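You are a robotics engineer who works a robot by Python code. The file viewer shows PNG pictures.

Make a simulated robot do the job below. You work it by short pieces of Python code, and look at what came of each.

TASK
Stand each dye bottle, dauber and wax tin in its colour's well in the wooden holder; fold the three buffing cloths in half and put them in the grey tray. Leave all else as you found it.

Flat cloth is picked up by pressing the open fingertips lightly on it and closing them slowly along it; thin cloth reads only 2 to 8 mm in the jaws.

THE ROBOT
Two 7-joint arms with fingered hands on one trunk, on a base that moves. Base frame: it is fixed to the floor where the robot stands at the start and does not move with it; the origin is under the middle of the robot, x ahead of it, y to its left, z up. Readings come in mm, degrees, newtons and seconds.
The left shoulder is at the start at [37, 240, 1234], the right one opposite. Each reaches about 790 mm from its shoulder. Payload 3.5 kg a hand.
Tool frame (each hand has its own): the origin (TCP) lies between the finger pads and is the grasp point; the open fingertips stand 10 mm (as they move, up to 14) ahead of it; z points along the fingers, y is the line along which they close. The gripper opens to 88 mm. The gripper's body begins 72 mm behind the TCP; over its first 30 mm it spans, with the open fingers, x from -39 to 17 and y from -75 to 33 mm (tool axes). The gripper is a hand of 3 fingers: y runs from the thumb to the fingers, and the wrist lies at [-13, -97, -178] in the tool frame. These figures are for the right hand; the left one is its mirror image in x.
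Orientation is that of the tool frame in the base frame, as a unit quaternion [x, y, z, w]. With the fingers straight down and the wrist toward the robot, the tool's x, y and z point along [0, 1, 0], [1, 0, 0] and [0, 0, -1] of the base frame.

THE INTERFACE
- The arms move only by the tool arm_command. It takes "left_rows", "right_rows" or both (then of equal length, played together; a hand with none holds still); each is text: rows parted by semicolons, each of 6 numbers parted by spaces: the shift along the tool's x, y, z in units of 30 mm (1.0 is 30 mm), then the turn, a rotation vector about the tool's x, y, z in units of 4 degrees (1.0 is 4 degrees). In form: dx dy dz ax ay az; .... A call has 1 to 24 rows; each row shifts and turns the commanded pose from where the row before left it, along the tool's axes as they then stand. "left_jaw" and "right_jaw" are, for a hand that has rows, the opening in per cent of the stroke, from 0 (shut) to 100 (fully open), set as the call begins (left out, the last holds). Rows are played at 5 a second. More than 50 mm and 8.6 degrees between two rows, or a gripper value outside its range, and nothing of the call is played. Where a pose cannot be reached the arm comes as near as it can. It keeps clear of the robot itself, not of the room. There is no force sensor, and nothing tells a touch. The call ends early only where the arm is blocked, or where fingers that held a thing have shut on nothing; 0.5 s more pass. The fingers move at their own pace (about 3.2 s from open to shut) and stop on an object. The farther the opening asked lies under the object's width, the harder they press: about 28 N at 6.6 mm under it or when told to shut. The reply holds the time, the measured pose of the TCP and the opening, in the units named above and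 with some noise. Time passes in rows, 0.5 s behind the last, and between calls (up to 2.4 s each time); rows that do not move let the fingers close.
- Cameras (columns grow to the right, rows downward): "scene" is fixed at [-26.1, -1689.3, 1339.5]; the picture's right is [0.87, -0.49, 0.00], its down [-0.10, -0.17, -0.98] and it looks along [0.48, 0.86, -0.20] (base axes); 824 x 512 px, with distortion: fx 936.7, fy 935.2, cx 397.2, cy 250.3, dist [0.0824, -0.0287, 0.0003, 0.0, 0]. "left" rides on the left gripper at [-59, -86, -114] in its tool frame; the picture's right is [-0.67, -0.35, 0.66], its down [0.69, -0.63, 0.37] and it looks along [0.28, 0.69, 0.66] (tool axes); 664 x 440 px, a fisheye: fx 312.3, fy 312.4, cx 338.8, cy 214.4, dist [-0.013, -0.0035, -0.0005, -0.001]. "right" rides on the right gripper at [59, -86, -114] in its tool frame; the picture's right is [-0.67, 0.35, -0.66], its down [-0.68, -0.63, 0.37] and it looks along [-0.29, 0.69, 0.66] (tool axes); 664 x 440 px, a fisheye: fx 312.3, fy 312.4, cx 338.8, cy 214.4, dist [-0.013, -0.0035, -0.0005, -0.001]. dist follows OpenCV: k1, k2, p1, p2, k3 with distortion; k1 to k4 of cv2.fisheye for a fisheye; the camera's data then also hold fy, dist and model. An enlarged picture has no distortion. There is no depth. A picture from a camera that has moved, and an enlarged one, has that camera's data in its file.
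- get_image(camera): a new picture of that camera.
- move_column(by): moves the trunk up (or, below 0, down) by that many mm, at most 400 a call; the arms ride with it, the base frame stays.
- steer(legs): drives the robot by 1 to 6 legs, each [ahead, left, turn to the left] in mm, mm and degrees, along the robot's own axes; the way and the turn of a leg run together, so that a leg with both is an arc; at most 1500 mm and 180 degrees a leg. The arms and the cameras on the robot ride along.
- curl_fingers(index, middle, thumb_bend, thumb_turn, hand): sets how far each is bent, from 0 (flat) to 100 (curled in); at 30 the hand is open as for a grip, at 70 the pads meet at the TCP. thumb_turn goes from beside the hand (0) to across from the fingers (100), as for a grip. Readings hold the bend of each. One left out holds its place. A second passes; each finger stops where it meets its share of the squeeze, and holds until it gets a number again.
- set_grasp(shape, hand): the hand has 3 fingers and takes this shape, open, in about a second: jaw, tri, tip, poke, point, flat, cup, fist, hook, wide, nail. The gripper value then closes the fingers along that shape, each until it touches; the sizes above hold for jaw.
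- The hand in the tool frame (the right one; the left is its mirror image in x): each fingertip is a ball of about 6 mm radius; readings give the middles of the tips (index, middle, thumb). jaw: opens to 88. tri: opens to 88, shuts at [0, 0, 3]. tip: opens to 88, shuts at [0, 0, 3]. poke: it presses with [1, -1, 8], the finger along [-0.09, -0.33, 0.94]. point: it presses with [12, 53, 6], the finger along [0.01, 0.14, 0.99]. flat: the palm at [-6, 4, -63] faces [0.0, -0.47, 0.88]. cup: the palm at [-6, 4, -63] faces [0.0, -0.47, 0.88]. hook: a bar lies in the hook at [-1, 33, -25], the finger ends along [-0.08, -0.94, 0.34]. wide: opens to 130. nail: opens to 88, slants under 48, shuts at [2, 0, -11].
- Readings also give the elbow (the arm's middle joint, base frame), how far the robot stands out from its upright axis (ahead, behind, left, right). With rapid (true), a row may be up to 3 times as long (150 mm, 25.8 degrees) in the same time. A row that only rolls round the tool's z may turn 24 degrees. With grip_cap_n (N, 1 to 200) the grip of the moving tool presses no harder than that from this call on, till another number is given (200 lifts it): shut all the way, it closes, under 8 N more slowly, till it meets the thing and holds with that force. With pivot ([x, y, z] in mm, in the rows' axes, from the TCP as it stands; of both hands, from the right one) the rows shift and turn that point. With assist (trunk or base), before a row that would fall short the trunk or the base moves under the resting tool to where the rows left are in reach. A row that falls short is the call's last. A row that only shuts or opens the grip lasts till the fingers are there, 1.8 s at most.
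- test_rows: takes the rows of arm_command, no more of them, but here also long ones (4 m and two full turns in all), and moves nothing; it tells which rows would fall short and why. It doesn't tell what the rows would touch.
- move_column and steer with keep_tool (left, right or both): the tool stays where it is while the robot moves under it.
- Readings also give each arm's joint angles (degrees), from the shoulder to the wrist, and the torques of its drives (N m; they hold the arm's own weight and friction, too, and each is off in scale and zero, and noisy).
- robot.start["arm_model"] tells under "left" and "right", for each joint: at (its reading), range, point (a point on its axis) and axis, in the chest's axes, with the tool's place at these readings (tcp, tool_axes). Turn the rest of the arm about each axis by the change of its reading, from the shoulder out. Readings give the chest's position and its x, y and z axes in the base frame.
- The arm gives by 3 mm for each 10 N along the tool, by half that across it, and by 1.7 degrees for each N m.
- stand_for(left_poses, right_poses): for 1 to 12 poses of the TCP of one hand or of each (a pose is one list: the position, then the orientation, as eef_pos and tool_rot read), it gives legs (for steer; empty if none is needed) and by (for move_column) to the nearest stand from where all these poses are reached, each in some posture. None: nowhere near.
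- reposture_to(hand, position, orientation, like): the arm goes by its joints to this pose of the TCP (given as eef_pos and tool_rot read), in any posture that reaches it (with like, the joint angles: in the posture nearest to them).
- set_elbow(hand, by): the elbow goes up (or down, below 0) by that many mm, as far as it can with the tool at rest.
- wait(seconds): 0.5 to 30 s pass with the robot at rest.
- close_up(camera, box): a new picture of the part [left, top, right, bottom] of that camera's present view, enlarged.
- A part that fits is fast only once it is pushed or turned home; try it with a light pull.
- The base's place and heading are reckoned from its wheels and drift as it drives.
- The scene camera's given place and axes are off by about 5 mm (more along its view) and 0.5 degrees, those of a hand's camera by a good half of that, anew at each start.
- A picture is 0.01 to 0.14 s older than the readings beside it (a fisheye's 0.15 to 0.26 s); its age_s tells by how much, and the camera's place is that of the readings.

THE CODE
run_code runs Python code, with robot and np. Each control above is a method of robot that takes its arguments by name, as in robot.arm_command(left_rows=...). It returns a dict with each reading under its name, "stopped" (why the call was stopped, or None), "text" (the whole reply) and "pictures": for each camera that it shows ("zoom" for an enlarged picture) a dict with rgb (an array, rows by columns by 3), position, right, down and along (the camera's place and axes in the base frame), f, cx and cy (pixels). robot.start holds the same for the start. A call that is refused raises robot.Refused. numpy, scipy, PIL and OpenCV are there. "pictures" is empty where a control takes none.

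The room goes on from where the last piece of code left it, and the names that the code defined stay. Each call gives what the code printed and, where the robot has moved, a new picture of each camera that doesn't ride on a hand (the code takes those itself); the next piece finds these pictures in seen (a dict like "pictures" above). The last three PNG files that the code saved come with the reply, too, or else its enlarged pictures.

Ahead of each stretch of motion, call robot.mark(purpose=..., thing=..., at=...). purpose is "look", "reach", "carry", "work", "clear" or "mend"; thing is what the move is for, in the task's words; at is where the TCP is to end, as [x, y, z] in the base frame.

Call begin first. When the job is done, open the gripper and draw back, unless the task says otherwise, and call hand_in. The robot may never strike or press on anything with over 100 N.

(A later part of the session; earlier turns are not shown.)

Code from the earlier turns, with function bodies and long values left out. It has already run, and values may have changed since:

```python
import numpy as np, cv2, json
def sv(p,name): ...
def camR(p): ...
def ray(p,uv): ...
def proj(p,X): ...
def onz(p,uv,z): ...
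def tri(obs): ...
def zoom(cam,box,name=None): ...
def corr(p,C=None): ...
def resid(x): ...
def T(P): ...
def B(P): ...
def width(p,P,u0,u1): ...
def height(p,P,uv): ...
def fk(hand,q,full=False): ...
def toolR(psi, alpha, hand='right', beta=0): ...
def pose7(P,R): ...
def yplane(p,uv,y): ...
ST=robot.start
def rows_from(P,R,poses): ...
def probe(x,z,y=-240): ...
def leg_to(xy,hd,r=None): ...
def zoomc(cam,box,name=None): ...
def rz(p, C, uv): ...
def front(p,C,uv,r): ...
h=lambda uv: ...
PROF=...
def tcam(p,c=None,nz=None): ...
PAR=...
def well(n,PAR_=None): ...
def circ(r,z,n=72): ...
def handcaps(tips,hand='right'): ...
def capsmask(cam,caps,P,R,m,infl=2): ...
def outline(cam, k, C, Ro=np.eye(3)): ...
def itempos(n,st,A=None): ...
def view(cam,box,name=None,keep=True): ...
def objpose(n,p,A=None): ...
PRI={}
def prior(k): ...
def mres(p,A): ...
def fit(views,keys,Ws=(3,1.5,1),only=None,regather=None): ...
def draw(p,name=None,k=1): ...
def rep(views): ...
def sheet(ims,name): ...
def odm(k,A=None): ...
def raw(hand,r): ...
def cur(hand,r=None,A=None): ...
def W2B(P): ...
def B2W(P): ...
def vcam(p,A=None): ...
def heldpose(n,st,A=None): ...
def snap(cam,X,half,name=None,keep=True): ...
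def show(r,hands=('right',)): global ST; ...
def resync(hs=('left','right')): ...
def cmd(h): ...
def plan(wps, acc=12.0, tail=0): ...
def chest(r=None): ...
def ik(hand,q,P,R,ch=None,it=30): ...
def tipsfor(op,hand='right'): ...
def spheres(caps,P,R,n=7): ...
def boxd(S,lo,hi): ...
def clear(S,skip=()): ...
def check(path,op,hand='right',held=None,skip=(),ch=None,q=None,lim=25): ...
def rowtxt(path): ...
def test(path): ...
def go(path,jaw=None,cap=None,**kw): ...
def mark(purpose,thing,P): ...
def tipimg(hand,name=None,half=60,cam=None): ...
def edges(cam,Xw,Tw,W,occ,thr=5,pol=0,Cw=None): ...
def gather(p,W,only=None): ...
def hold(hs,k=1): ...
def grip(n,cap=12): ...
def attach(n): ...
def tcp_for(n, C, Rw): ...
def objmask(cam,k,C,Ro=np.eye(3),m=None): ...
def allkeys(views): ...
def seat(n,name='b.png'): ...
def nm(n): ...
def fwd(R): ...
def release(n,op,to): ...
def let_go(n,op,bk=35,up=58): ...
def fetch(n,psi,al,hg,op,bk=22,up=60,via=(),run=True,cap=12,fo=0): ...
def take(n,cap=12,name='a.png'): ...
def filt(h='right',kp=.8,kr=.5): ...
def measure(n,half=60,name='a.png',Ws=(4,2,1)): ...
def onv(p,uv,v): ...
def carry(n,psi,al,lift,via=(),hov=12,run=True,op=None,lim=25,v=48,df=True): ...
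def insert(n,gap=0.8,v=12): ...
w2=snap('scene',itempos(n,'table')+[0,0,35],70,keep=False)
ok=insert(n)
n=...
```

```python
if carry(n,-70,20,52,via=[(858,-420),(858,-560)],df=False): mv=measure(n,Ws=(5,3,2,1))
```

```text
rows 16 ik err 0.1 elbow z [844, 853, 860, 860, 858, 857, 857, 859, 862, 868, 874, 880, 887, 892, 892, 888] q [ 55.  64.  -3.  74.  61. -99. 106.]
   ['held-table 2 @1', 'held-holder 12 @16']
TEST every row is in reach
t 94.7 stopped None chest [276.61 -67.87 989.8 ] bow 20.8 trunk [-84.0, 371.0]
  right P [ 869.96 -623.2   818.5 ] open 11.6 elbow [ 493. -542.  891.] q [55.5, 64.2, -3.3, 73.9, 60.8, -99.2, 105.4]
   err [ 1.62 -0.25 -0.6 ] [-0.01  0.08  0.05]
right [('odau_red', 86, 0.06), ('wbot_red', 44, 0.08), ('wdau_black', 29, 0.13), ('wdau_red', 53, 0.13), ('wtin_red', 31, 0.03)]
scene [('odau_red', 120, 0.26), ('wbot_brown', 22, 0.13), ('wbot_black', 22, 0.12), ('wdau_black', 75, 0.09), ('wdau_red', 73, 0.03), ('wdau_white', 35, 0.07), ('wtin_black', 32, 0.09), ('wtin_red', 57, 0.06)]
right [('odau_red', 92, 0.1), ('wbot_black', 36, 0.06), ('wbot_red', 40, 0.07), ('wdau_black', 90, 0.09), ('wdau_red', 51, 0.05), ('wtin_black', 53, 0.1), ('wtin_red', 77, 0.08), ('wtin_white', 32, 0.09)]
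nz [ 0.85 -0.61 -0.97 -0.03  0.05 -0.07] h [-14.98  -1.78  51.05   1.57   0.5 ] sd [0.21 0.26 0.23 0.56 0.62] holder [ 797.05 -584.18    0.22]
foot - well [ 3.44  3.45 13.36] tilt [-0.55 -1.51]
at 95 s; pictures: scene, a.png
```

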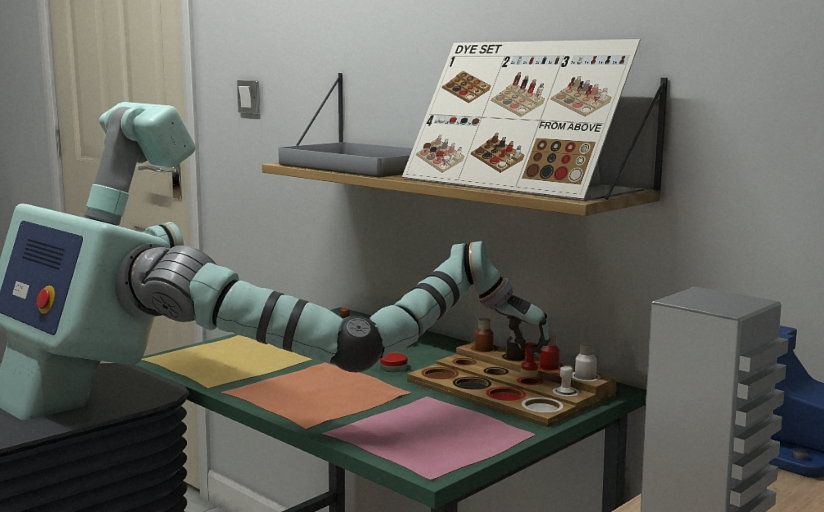

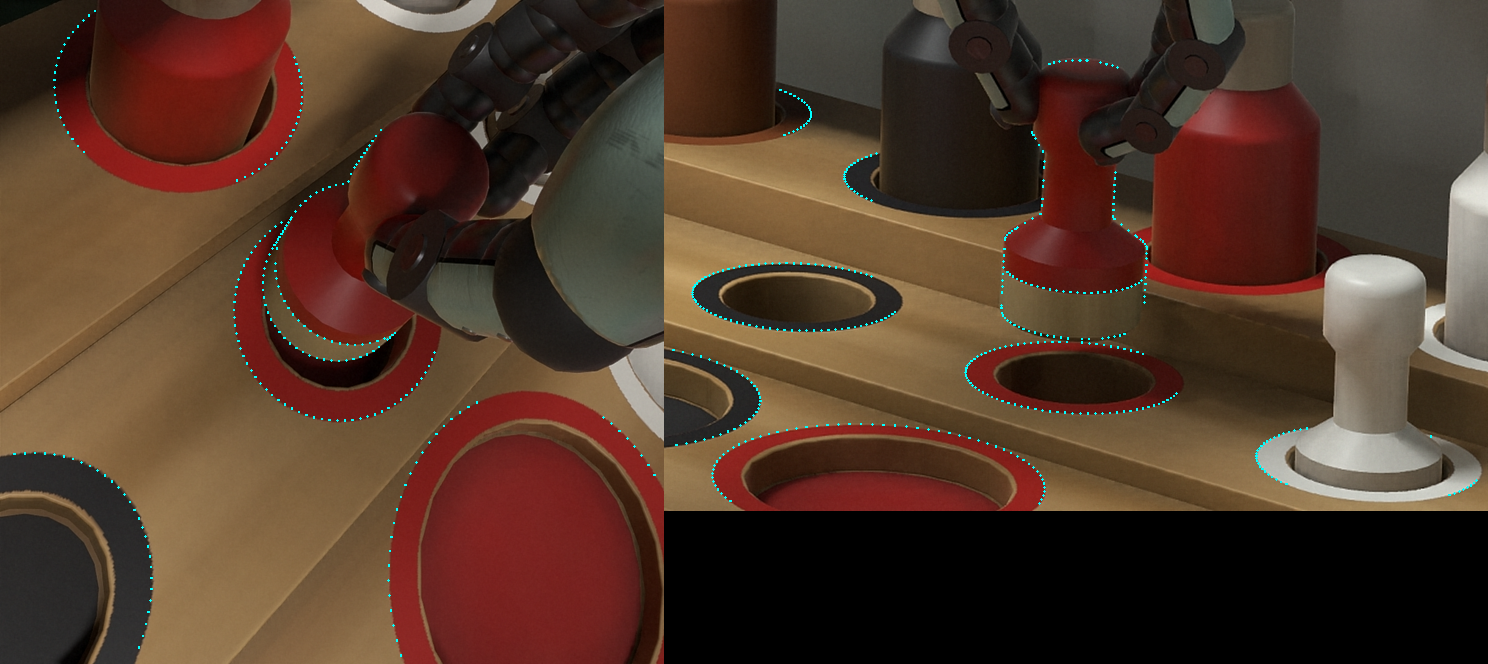

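```python
ok=insert(n); seat(n)
if ok:
    let_go(n,42,bk=22,up=42); filt(); n='dau_black'
    mark('reach',nm(n),itempos(n,'table')+[0,0,54])
    r=robot.move_column(by=65,keep_tool='right'); show(r,('left','right')); print(cur('right')[0]-cmd('right')[0]); resync(('left',)); filt(kp=1,kr=.5)
    fetch(n,-38,20,54,42,via=[(np.array([815,-440,840.]),toolR(-52,20))],bk=12,up=42,run=False)
```

```text
t 95.9 stopped None chest [276.61 -67.87 989.8 ] bow 20.8 trunk [-84.0, 371.0]
  right P [ 866.47 -625.51  792.7 ] open 11.6 elbow [ 485. -543.  880.] q [52.3, 63.4, -3.6, 74.5, 58.2, -95.5, 105.2]
   err [-0.33  0.3   0.71] [ 0.19 -0.17  0.03]
foot-floor [-0.14  0.49  1.53]
right [('odau_red', 76, 0.53), ('wbot_red', 40, 0.8), ('wdau_black', 28, 0.7), ('wdau_red', 57, 0.3), ('wtin_red', 21, 0.17)]
scene [('odau_red', 97, 0.6), ('wbot_brown', 21, 0.14), ('wbot_black', 27, 0.12), ('wdau_black', 75, 0.08), ('wdau_red', 31, 0.02), ('wdau_white', 33, 0.07), ('wtin_black', 31, 0.07), ('wtin_red', 76, 0.07), ('wtin_white', 24, 0.12)]
rows 5 ik err 0.3 elbow z [878, 880, 884, 890, 893] q [  51.   67.   -0.   79.   64. -102.  107.]
   ['hand-dau_red 7 @1', 'hand-dau_white 14 @1']
t 98.6 stopped None chest [276.48 -67.94 989.8 ] bow 20.8 trunk [-84.0, 371.0]
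  right P [ 845.5  -633.45  834.7 ] open 41.6 elbow [ 473. -556.  895.] q [50.7, 67.4, 0.8, 79.3, 64.7, -102.6, 106.7]
   err [-0.63 -0.1   0.71] [ 0.19 -0.17  0.03]
t 100.3 stopped None chest [ 244.2   -67.88 1065.4 ] bow 14.4 trunk [-149.0, 306.0]
  left P [700.58 177.25 830.4 ] open 87.8 elbow [437. 426. 983.] q [47.3, 70.7, -34.6, 128.0, 72.8, -94.3, 90.8]
  right P [ 846.   -633.18  833.5 ] open 41.6 elbow [ 460. -535.  951.] q [48.3, 59.4, -8.9, 67.4, 53.2, -86.9, 101.6]
[ 0.37  0.25 -1.06]
rows 14 ik err 0.2 elbow z [947, 942, 934, 925, 918, 912, 906, 899, 889, 882, 876, 869, 863, 861] q [  44.   40.  -28.  111.   51. -110.  124.]
   ['hand-dau_black 8 @14']
TEST every row is in reach
at 100 s; pictures: scene, b.png
```

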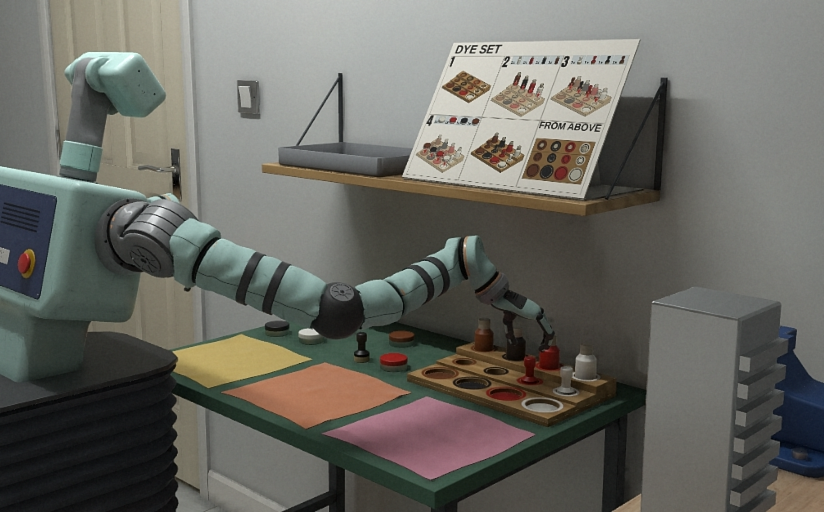

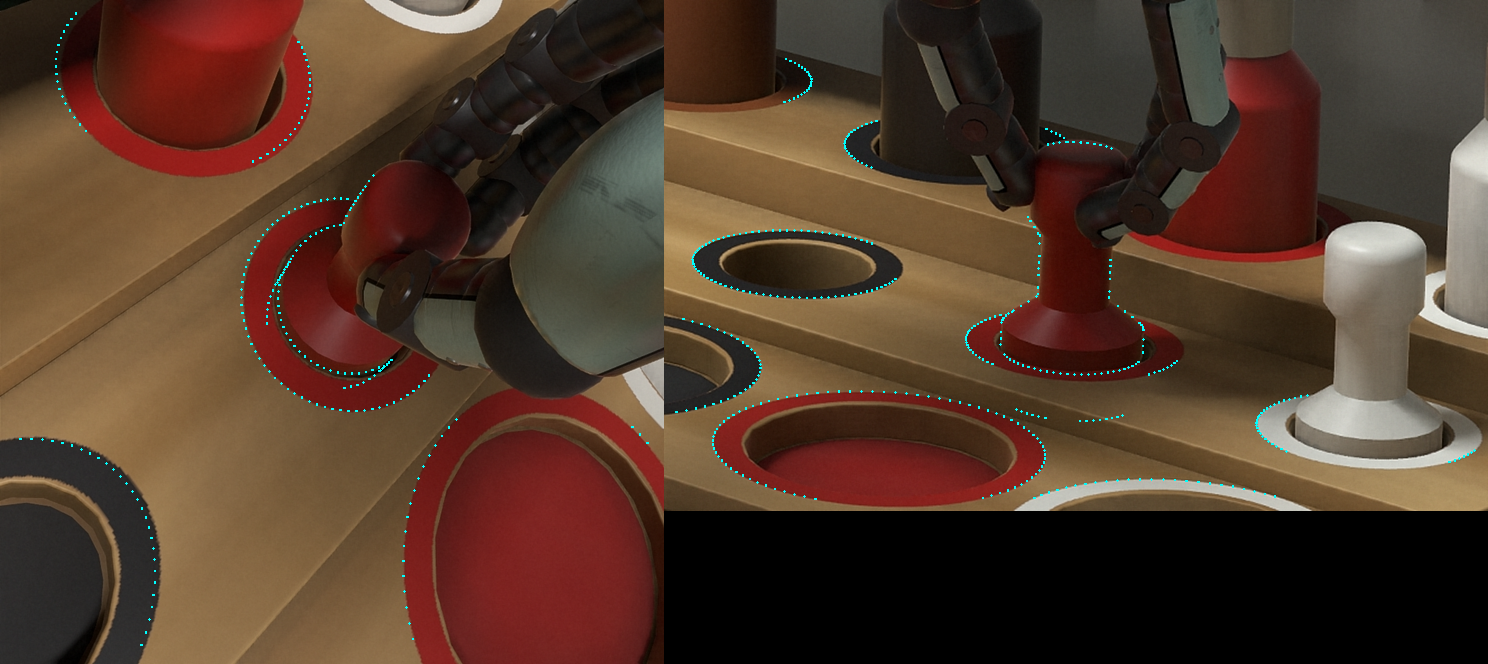

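```python
def take(n,cap=12,name='c.png'):
    C=itempos(n,'table'); hh=PROF[n[:3]][-1][1]
    w1=snap('right',C+[0,0,hh*.4],55,keep=False); PRI[w1['nz']]=(np.zeros(6),np.array([1.5,1.5,1.5,.1,.1,.1])); fit([w1],[w1['nz']],Ws=(3,1.5),only=[n]); rep([w1])
    o0=ST['right_opening']; grip(n,cap); attach(n)
    w2=snap('right',C+[0,0,hh*.4],55,keep=False); PAR[w2['nz']]=PAR[w1['nz']].copy(); h0=PAR['h_'+n].copy()
    PRI['h_'+n]=(h0,np.array([2,2,2,2,2.])); fit([w2],['h_'+n],Ws=(3,1.5),only=[n]); rep([w2]); print('nz',PAR[w1['nz']],'shift',PAR['h_'+n]-h0); PRI['h_'+n]=(PAR['h_'+n].copy(),np.array([3,3,3,4,4.]))
    sheet([draw(w1),draw(w2)],name)
    lo,hi={'bot':(24,40),'dau':(6,24),'tin':(42,58)}[n[:3]]
    return lo<ST['right_opening']<hi and np.abs(PAR['h_'+n]-h0).max()<6
if fetch(n,-38,20,54,42,via=[(np.array([815,-440,840.]),toolR(-52,20))],bk=12,up=42) and take(n,cap=10):
    if carry(n,-66,20,52,via=[(835,-430)]): mv=measure(n,Ws=(5,3,2,1))
```

```text
rows 14 ik err 0.2 elbow z [947, 942, 934, 925, 918, 912, 906, 899, 889, 882, 876, 869, 863, 861] q [  44.   40.  -28.  111.   51. -110.  124.]
   ['hand-dau_black 8 @14']
TEST every row is in reach
t 104.0 stopped None chest [ 243.34  -66.9  1065.9 ] bow 14.3 trunk [-149.0, 306.0]
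  right P [ 775.34 -265.7   785.3 ] open 41.6 elbow [ 463. -463.  864.] q [43.5, 40.2, -28.4, 111.9, 51.2, -110.2, 124.2]
   err [-0.87  0.16  1.26] [-0.33 -0.04  0.24]
right [('odau_black', 72, 0.13)]
t 106.2 stopped None chest [ 243.31  -67.   1065.9 ] bow 14.3 trunk [-149.0, 306.0]
  right P [ 775.7  -266.23  784.9 ] open 12.5 elbow [ 463. -463.  864.] q [43.4, 40.3, -28.4, 111.8, 51.1, -110.0, 124.1]
   err [-0.5  -0.37  0.86] [-0.33 -0.04  0.24]
   tips [[5.0, 12.7, 3.3], [-9.2, 9.0, 3.0], [0.8, -15.3, 3.3]]
right [('odau_black', 96, 0.09)]
nz [ 0.05  0.52 -1.02 -0.01 -0.01  0.01] shift [ 0.08 -0.41  0.39 -0.61  0.47]
rows 13 ik err 0.1 elbow z [865, 870, 876, 881, 885, 892, 901, 910, 919, 927, 932, 934, 931] q [ 50.  53. -14.  74.  50. -91. 110.]
   ['held-table 2 @1', 'held-holder 12 @13']
TEST every row is in reach
t 109.4 stopped None chest [ 243.87  -67.58 1065.2 ] bow 14.4 trunk [-149.0, 306.0]
  right P [ 866.38 -546.31  818.8 ] open 11.9 elbow [ 474. -511.  928.] q [49.4, 52.9, -12.0, 75.0, 50.3, -92.1, 109.5]
   err [-0.98 -1.39 -0.43] [ 0.07  0.13 -0.12]
right [('odau_black', 86, 0.06), ('wbot_black', 43, 0.16), ('wdau_brown', 31, 0.16), ('wdau_black', 57, 0.11), ('wtin_black', 36, 0.04)]
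scene [('odau_black', 126, 0.16), ('wbot_brown', 22, 0.11), ('wdau_brown', 77, 0.12), ('wdau_black', 67, 0.05), ('wdau_red', 36, 0.06), ('wtin_brown', 29, 0.1), ('wtin_black', 60, 0.09)]
right [('odau_black', 89, 0.12), ('wbot_brown', 31, 0.11), ('wbot_black', 40, 0.1), ('wdau_brown', 90, 0.16), ('wdau_black', 57, 0.03), ('wtin_brown', 52, 0.12), ('wtin_black', 82, 0.07), ('wtin_red', 36, 0.12)]
nz [-0.07 -0.73 -1.11 -0.11  0.06 -0.09] h [-15.06   0.    51.51  -0.09  -1.  ] sd [0.21 0.22 0.21 0.58 0.55] holder [ 796.94 -584.24    0.23]
foot - well [ 1.43 -0.71 13.24] tilt [-1.41  0.17]
at 109 s; pictures: scene, c.png, a.png
```

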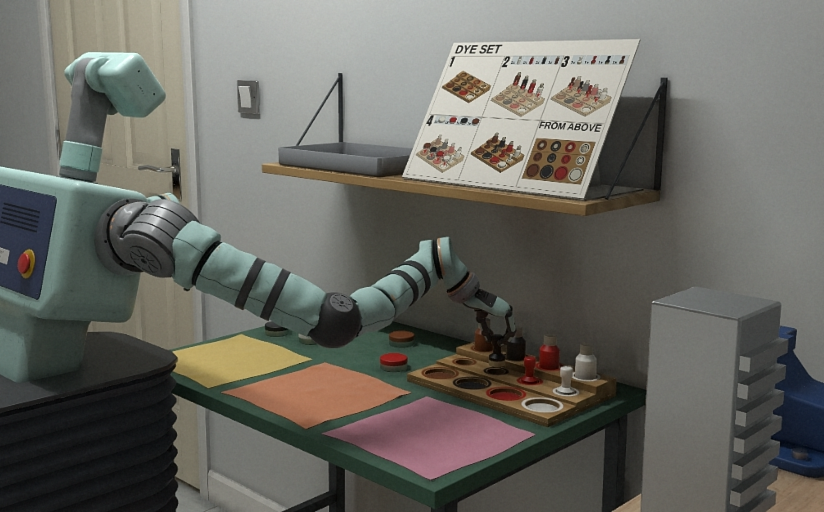

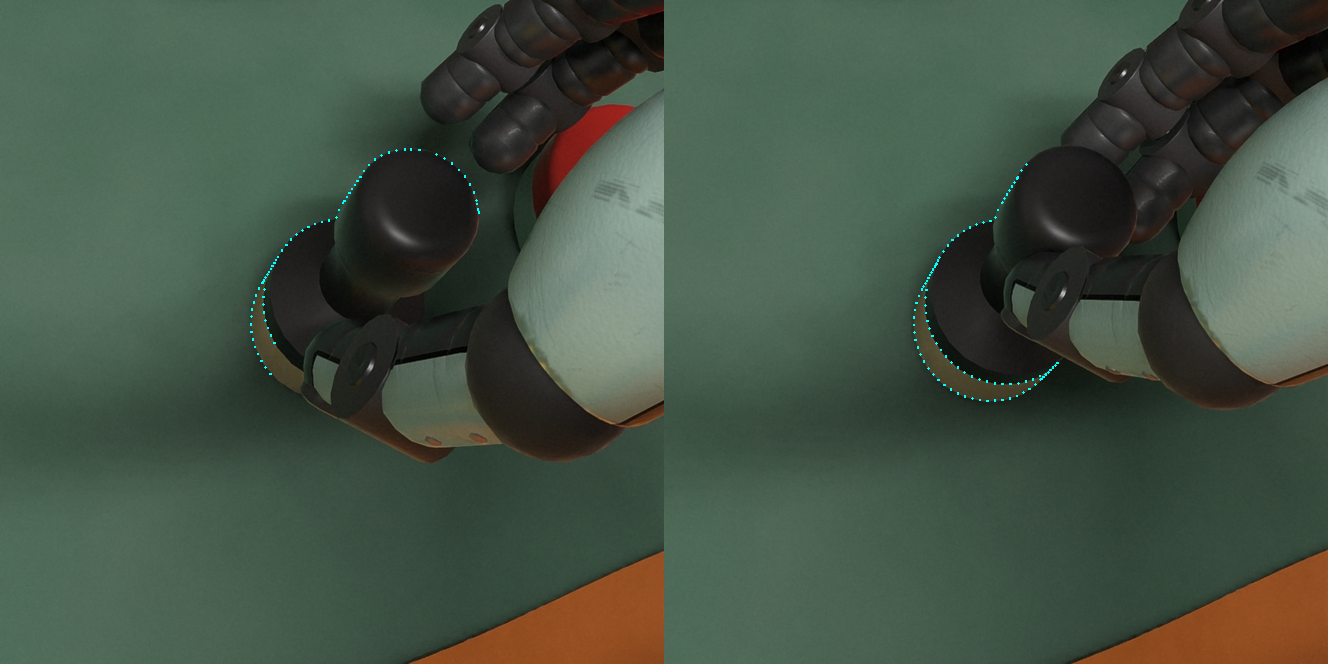

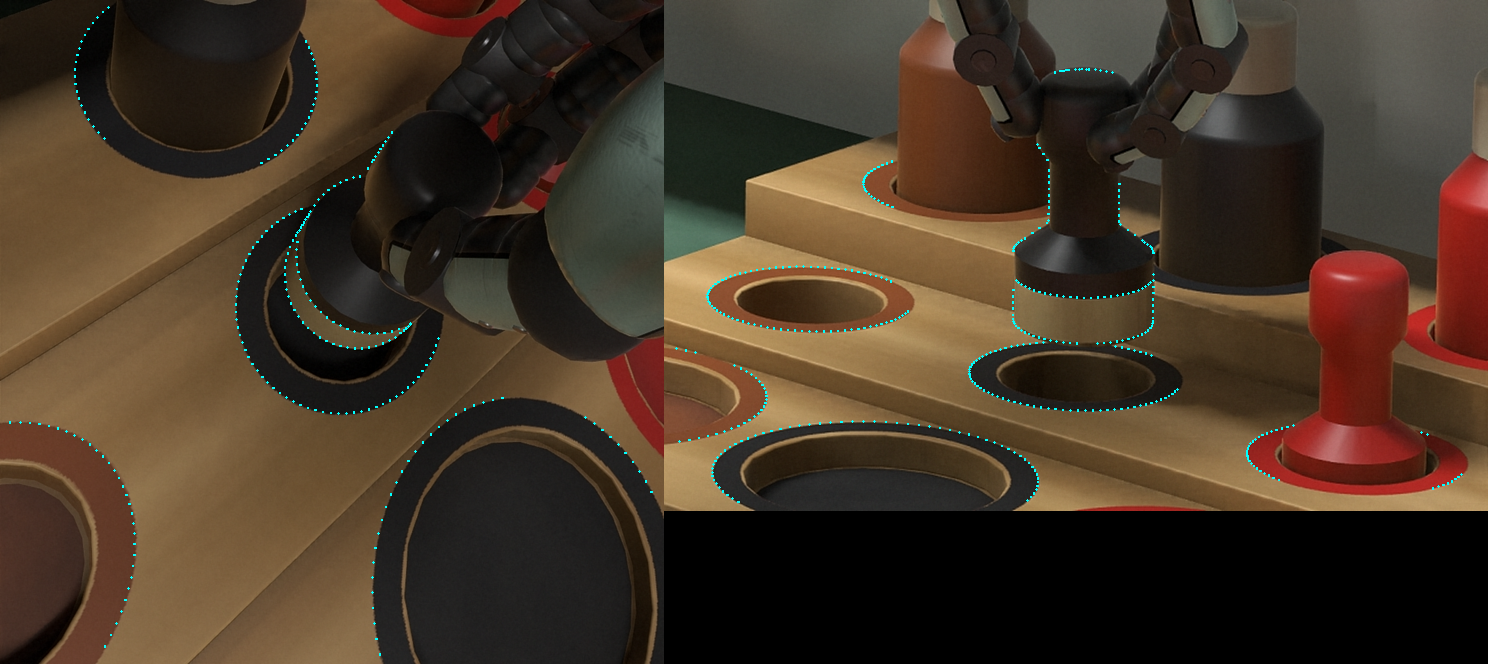

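```python
if insert(n):
    seat(n); let_go(n,42,bk=22,up=42); filt(); n='dau_brown'
    if fetch(n,-24,20,54.5,42,via=[(np.array([850,-320,838.]),toolR(-45,20))],bk=12,up=42) and take(n,cap=10):
        if carry(n,-64,20,52,via=[(858,-380)]): mv=measure(n,Ws=(5,3,2,1))
```

```text
t 110.4 stopped None chest [ 243.46  -67.56 1066.4 ] bow 14.3 trunk [-149.0, 306.0]
  right P [ 866.23 -544.7   792.4 ] open 11.9 elbow [ 474. -507.  924.] q [48.8, 52.0, -14.8, 72.5, 48.5, -88.3, 109.4]
   err [ 0.27  0.85 -0.02] [ 0.03 -0.2  -0.05]
foot-floor [0.52 0.85 0.79]
right [('odau_black', 86, 0.58), ('wbot_black', 37, 0.78), ('wdau_brown', 28, 0.43), ('wdau_black', 54, 0.82), ('wtin_black', 23, 1.1)]
scene [('odau_black', 101, 0.79), ('wbot_brown', 25, 0.08), ('wdau_brown', 77, 0.14), ('wdau_black', 32, 0.07), ('wdau_red', 36, 0.06), ('wtin_brown', 28, 0.1), ('wtin_black', 90, 0.08), ('wtin_red', 29, 0.03)]
rows 5 ik err 0.3 elbow z [923, 924, 927, 931, 934] q [ 47.  56. -11.  80.  55. -96. 111.]
   ['hand-dau_black 8 @1', 'hand-dau_red 14 @1']
t 112.9 stopped None chest [ 243.34  -67.63 1066.4 ] bow 14.3 trunk [-149.0, 306.0]
  right P [ 846.35 -553.89  834.1 ] open 40.6 elbow [ 460. -524.  934.] q [46.6, 56.0, -10.2, 80.1, 54.9, -96.4, 111.1]
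   err [ 0.5   0.59 -0.32] [ 0.14 -0.19 -0.04]
rows 16 ik err 0.2 elbow z [931, 927, 921, 914, 908, 904, 901, 900, 900, 901, 906, 911, 915, 915, 911, 909] q [ 69.  19. -40.  71.  43. -87. 106.]
   ['hand-dau_brown 8 @16']
TEST every row is in reach
t 116.5 stopped None chest [ 244.14  -66.3  1065.3 ] bow 14.4 trunk [-149.0, 306.0]
  right P [882.65 -97.76 785.3 ] open 40.6 elbow [ 557. -325.  908.] q [68.5, 19.4, -39.6, 72.7, 43.0, -88.5, 106.7]
   err [-0.02  1.23  0.76] [-0.13 -0.33 -0.09]
right [('odau_brown', 68, 0.13)]
t 118.4 stopped None chest [ 244.14  -66.3  1065.3 ] bow 14.4 trunk [-149.0, 306.0]
  right P [882.62 -97.86 785.3 ] open 12.5 elbow [ 557. -325.  908.] q [68.5, 19.5, -39.6, 72.8, 43.0, -88.5, 106.7]
   err [-0.05  1.13  0.76] [-0.13 -0.33 -0.09]
   tips [[6.1, 14.2, 4.1], [-8.5, 11.8, 2.5], [-0.5, -14.2, 2.9]]
right [('odau_brown', 89, 0.06)]
nz [ 1.91 -0.82 -1.01  0.    0.01  0.  ] shift [-0.99  2.01 -1.24 -0.09  0.38]
rows 14 ik err 0.1 elbow z [911, 918, 922, 919, 914, 907, 903, 901, 902, 905, 911, 915, 916, 913] q [  52.   47.  -17.   83.   49. -102.  120.]
   ['held-table 3 @1', 'held-holder 12 @14']
TEST every row is in reach
t 121.7 stopped None chest [ 243.96  -67.29 1065.4 ] bow 14.4 trunk [-149.0, 306.0]
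  right P [ 868.62 -462.36  817.6 ] open 11.2 elbow [ 488. -487.  914.] q [51.3, 47.6, -16.9, 83.1, 49.8, -102.1, 120.0]
   err [-0.31 -1.36 -0.86] [-0.06  0.1   0.24]
right [('odau_brown', 79, 0.06), ('wbot_brown', 41, 0.23), ('wdau_brown', 55, 0.2), ('wtin_brown', 45, 0.04)]
scene [('odau_brown', 120, 0.32), ('wdau_brown', 65, 0.2), ('wdau_black', 35, 0.11), ('wtin_brown', 57, 0.21)]
right [('odau_brown', 87, 0.13), ('otin_red', 44, 0.23), ('wbot_brown', 40, 0.07), ('wdau_brown', 53, 0.1), ('wtin_brown', 88, 0.09), ('wtin_black', 41, 0.04)]
nz [ 1.02 -1.08 -1.39 -0.14  0.04  0.01] h [-17.31   2.54  50.91   1.19  -1.02] sd [0.22 0.26 0.21 0.6  0.69] holder [ 796.83 -584.26    0.24]
foot - well [ 3.06 -0.17 11.83] tilt [-1.8  -0.03]
at 122 s; pictures: scene, b.png, c.png, a.png
```

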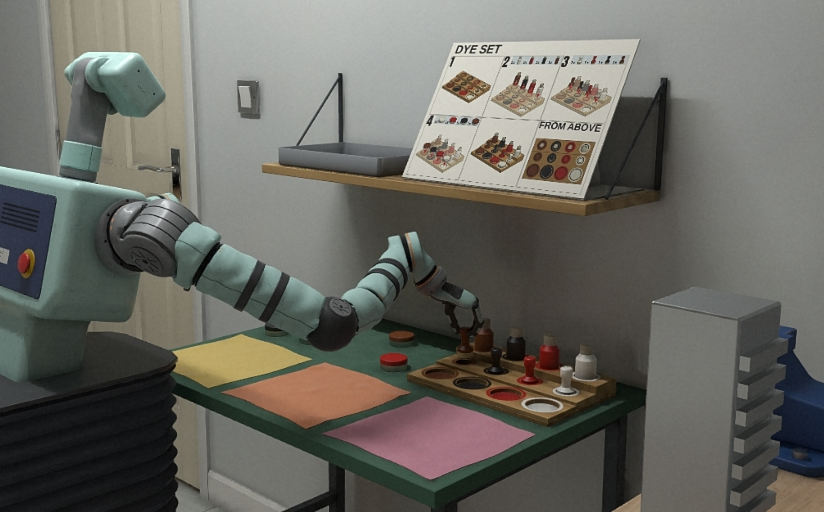

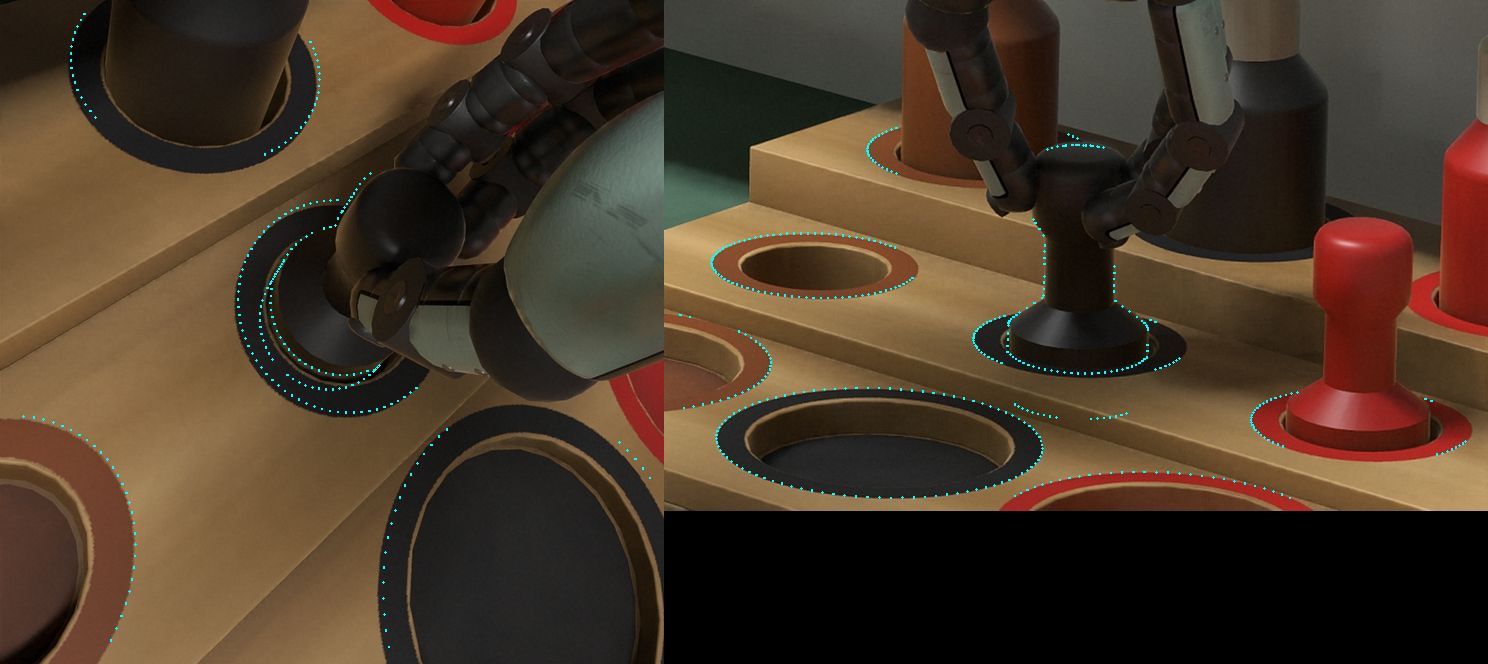

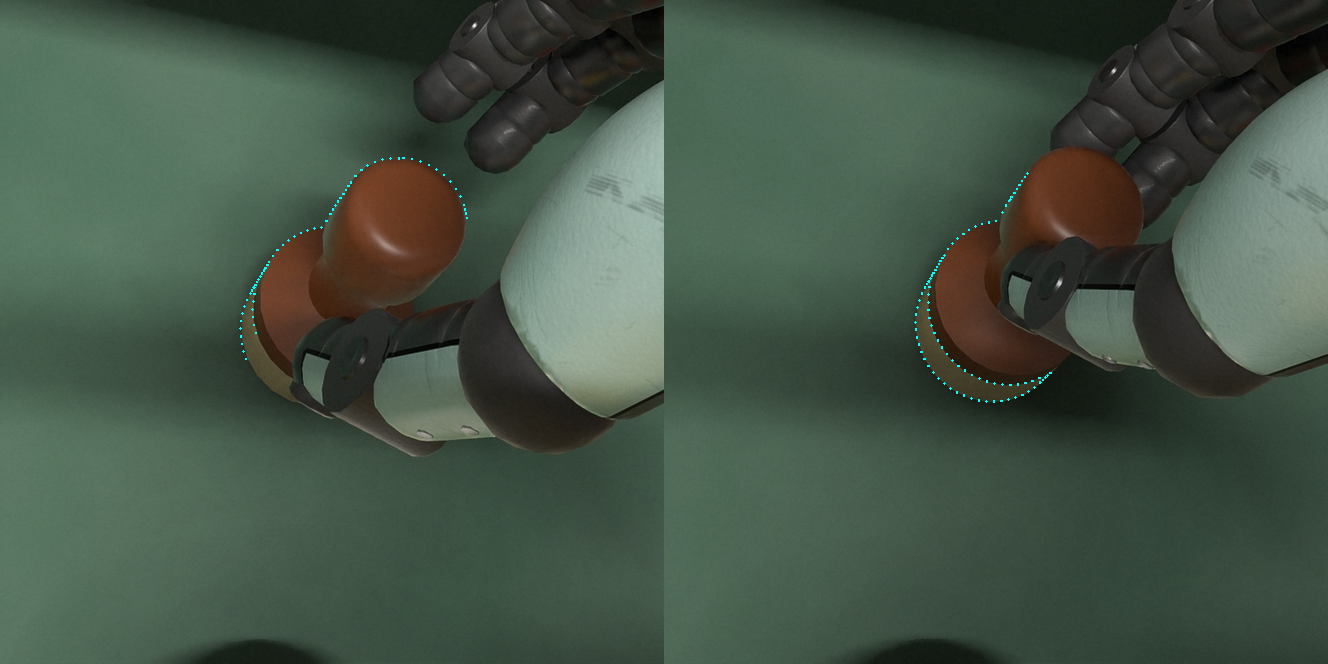

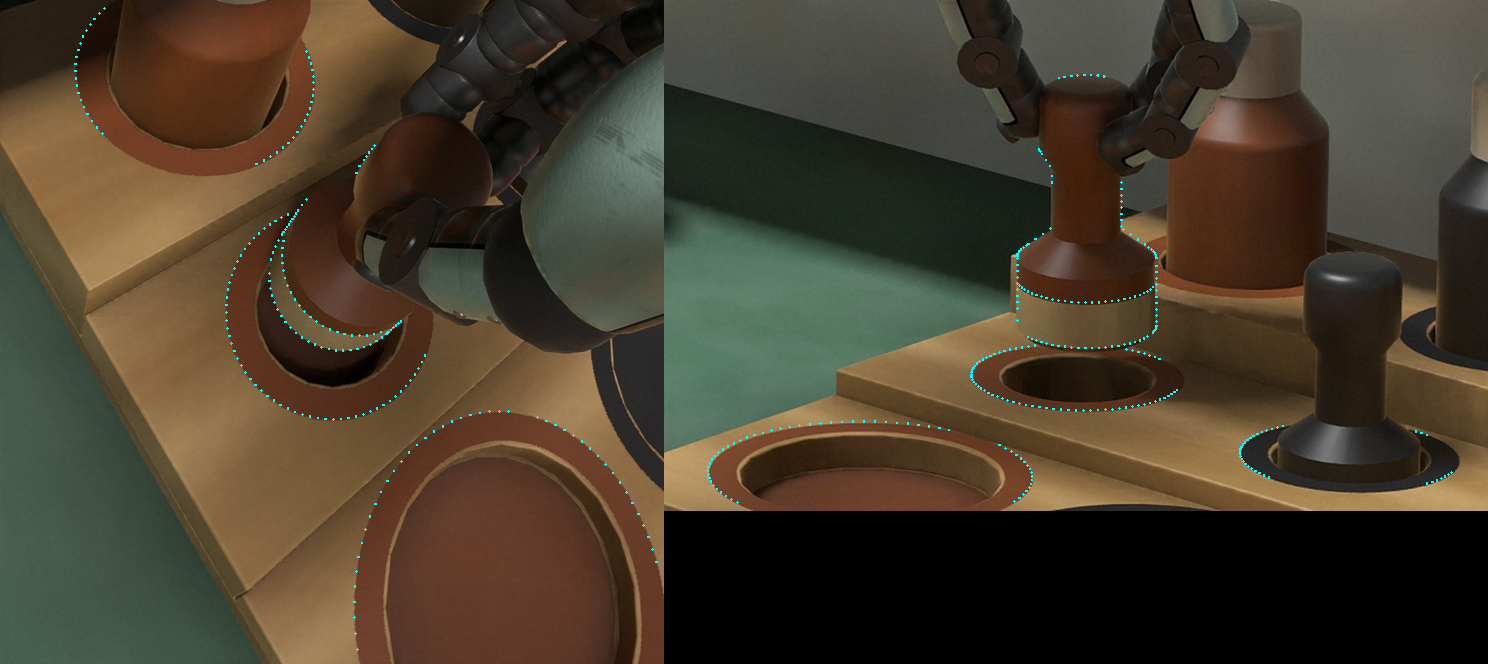

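```python
if insert(n):
    seat(n); let_go(n,42,bk=22,up=42); filt(); n='tin_brown'
    if fetch(n,-20,0,19.8,74,via=[(np.array([865,-350,832.]),toolR(-42,10))],bk=0,up=50,fo=1,run=False): pass
```

```text
t 122.8 stopped None chest [ 243.83  -67.36 1065.4 ] bow 14.3 trunk [-149.0, 306.0]
  right P [ 867.33 -461.78  792.7 ] open 11.6 elbow [ 486. -484.  907.] q [50.2, 46.5, -18.1, 81.0, 47.9, -99.1, 119.2]
   err [0.66 0.49 0.09] [ 0.16 -0.05  0.05]
foot-floor [0.75 0.66 0.89]
right [('odau_brown', 86, 0.66), ('wbot_brown', 35, 1.39), ('wdau_brown', 53, 1.01), ('wtin_brown', 22, 1.73)]
scene [('odau_brown', 96, 0.62), ('wdau_brown', 35, 0.12), ('wdau_black', 36, 0.03), ('wtin_brown', 85, 0.14), ('wtin_black', 31, 0.08)]
rows 5 ik err 0.3 elbow z [906, 907, 909, 912, 914] q [  49.   50.  -14.   88.   54. -108.  121.]
   ['hand-dau_brown 6 @2']
t 125.4 stopped None chest [ 243.71  -67.43 1065.3 ] bow 14.4 trunk [-149.0, 306.0]
  right P [ 847.7  -471.57  835.  ] open 40.9 elbow [ 477. -501.  917.] q [49.0, 50.3, -14.0, 88.7, 55.1, -108.0, 121.6]
   err [0.78 0.39 0.39] [ 0.16 -0.05  0.05]
rows 13 ik err 0.1 elbow z [916, 916, 916, 917, 919, 922, 926, 932, 939, 943, 940, 934, 932] q [ 71.  27. -41.  57.  47. -84.  82.]
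   ['hand-tin_brown 6 @13', 'hand-table 9 @13']
TEST every row is in reach
at 125 s; pictures: scene, b.png
```

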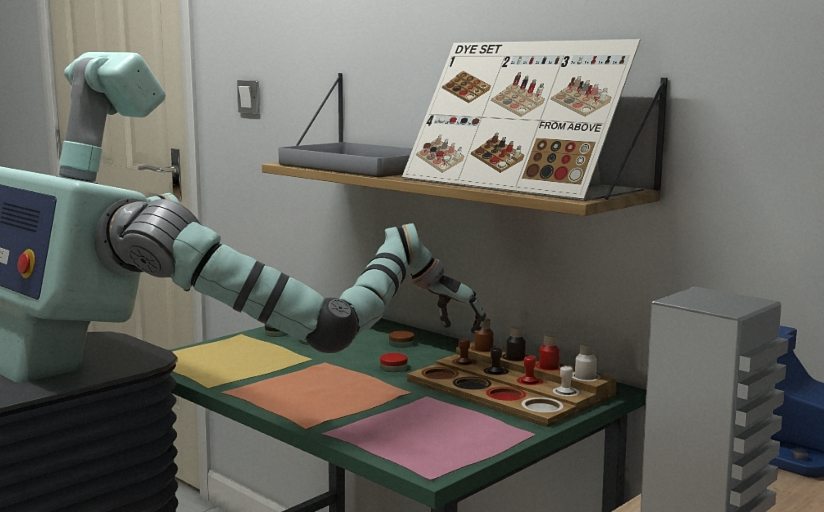

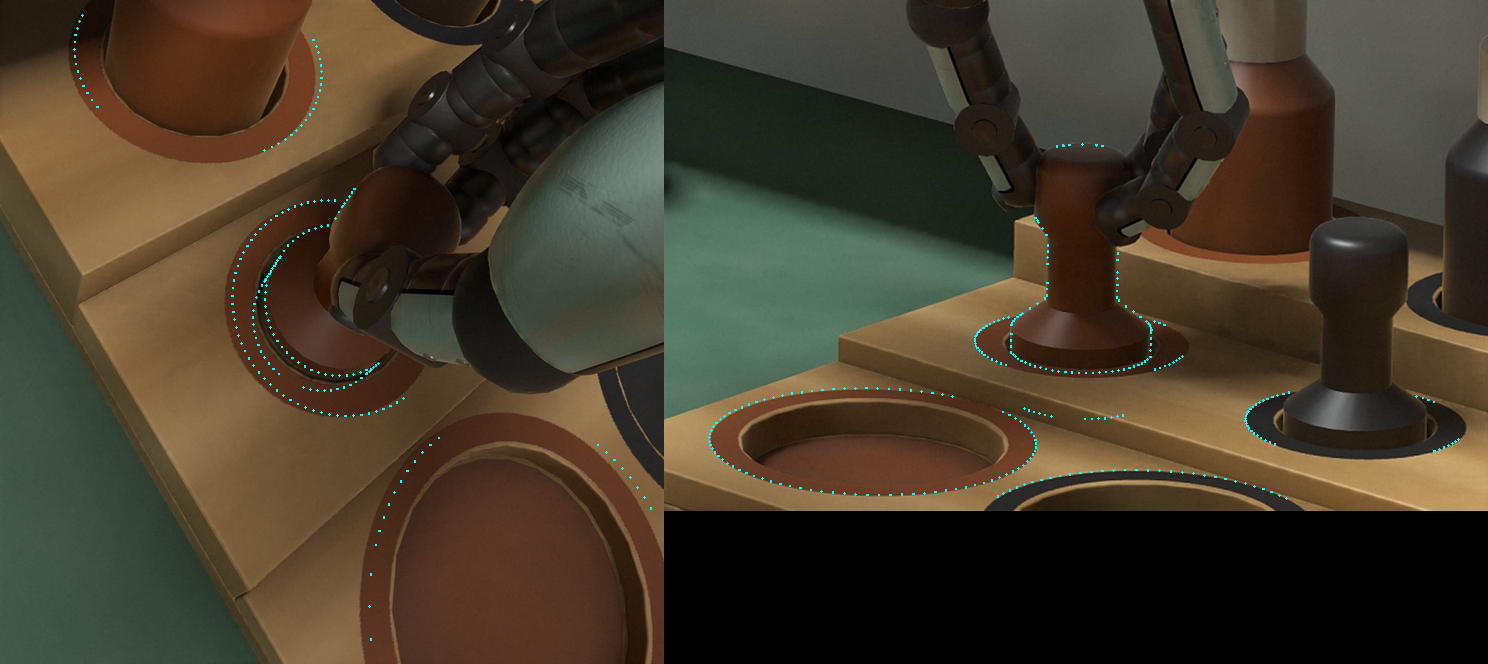

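```python
fetch(n,-20,0,19.5,74,via=[(np.array([865,-350,832.]),toolR(-42,10))],bk=0,up=50,fo=1)
w=snap('right',itempos(n,'table')+[0,0,10],60,keep=False); gather(w,3); rep([w]); print(ST['right_fingertips'])
sheet([draw(w),tipimg('right',half=70,cam='scene')],'a.png')
```

```text
rows 13 ik err 0.1 elbow z [916, 916, 916, 917, 919, 922, 926, 932, 939, 943, 939, 934, 932] q [ 71.  27. -41.  57.  47. -84.  82.]
   ['hand-tin_brown 6 @13', 'hand-table 9 @13']
TEST every row is in reach
t 128.4 stopped None chest [ 244.28  -66.55 1065.4 ] bow 14.4 trunk [-149.0, 306.0]
  right P [ 917.3  -242.29  749.8 ] open 72.9 elbow [ 566. -357.  931.] q [70.9, 26.6, -39.1, 57.4, 46.9, -85.4, 81.6]
   err [0.1  1.26 0.26] [ 0.05  0.41 -0.18]
right [('otin_brown', 94, 0.63)]
[[5.2, 42.9, 3.2], [-10.2, 42.0, 2.6], [0.6, -43.1, 1.7]]
at 128 s; pictures: scene, a.png
```

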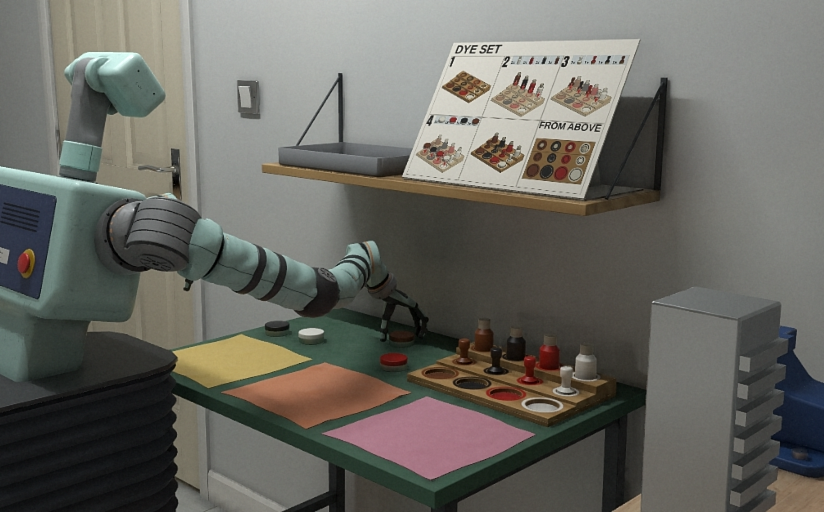

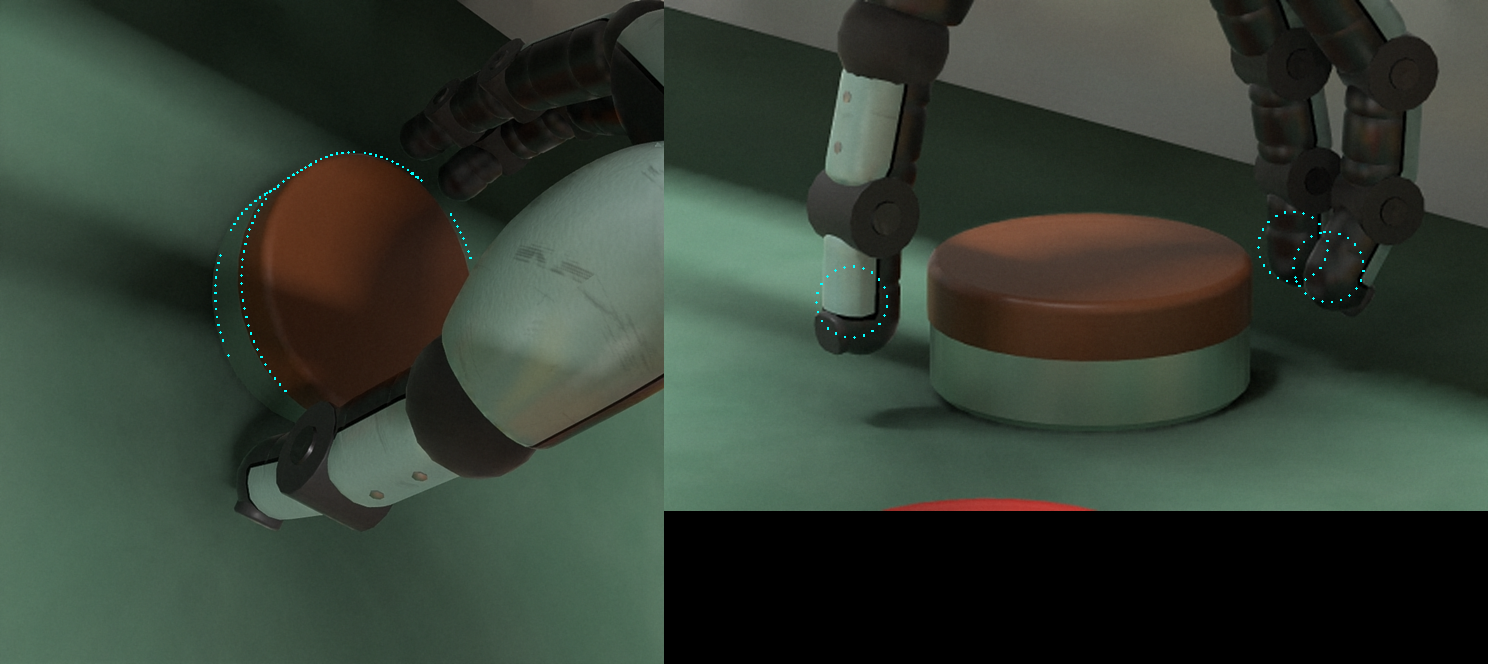

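```python
if take(n,cap=10):
    if carry(n,-52,0,48,via=[(800,-390)],hov=10): mv=measure(n,Ws=(5,3,2,1))
```

```text
right [('otin_brown', 91, 0.08)]
t 130.3 stopped None chest [ 244.25  -66.65 1065.4 ] bow 14.4 trunk [-149.0, 306.0]
  right P [ 917.28 -242.38  749.9 ] open 49.5 elbow [ 566. -357.  931.] q [70.8, 26.7, -39.1, 57.5, 46.9, -85.5, 81.6]
   err [0.07 1.17 0.36] [ 0.05  0.41 -0.18]
   tips [[4.9, 29.8, 2.3], [-8.9, 28.7, 3.2], [-0.2, -33.6, 3.2]]
right [('otin_brown', 63, 0.06)]
nz [ 0.91 -0.12 -0.99  0.    0.01 -0.  ] shift [-0.87 -0.05 -0.58 -0.38  0.57]
rows 12 ik err 0.1 elbow z [933, 939, 940, 934, 925, 913, 903, 899, 902, 905, 904, 901] q [  45.   50.  -20.   91.   58. -115.  111.]
   ['held-table 3 @1', 'held-holder 10 @12', 'hand-table 13 @1', 'hand-holder 19 @12', 'hand-dau_brown 23 @10']
TEST every row is in reach
t 133.1 stopped None chest [ 243.71  -67.43 1065.7 ] bow 14.3 trunk [-149.0, 306.0]
  right P [ 797.98 -463.81  774.7 ] open 49.8 elbow [ 462. -505.  906.] q [45.1, 50.6, -20.1, 91.4, 59.0, -114.6, 111.9]
   err [-0.3  -1.1  -0.65] [ 0.14 -0.03  0.12]
right [('otin_brown', 77, 0.09), ('wdau_brown', 34, 0.2), ('wtin_brown', 46, 0.06)]
scene [('otin_brown', 130, 0.21), ('otin_red', 107, 0.32), ('wdau_black', 25, 0.05), ('wtin_brown', 59, 0.18), ('wtin_black', 65, 0.11)]
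right [('otin_brown', 83, 0.17), ('wbot_brown', 22, 0.16), ('wbot_black', 28, 0.07), ('wdau_brown', 57, 0.08), ('wdau_black', 26, 0.02), ('wtin_brown', 46, 0.11)]
nz [ 2.08 -0.58 -1.96  0.16  0.05  0.06] h [-2.31  2.11 18.69 -0.9  -0.58] sd [0.25 0.32 0.2  0.46 0.78] holder [ 796.72 -584.34    0.24]
foot - well [ 1.37 -1.9   9.95] tilt [-0.73  0.9 ]
at 133 s; pictures: scene, c.png, a.png
```

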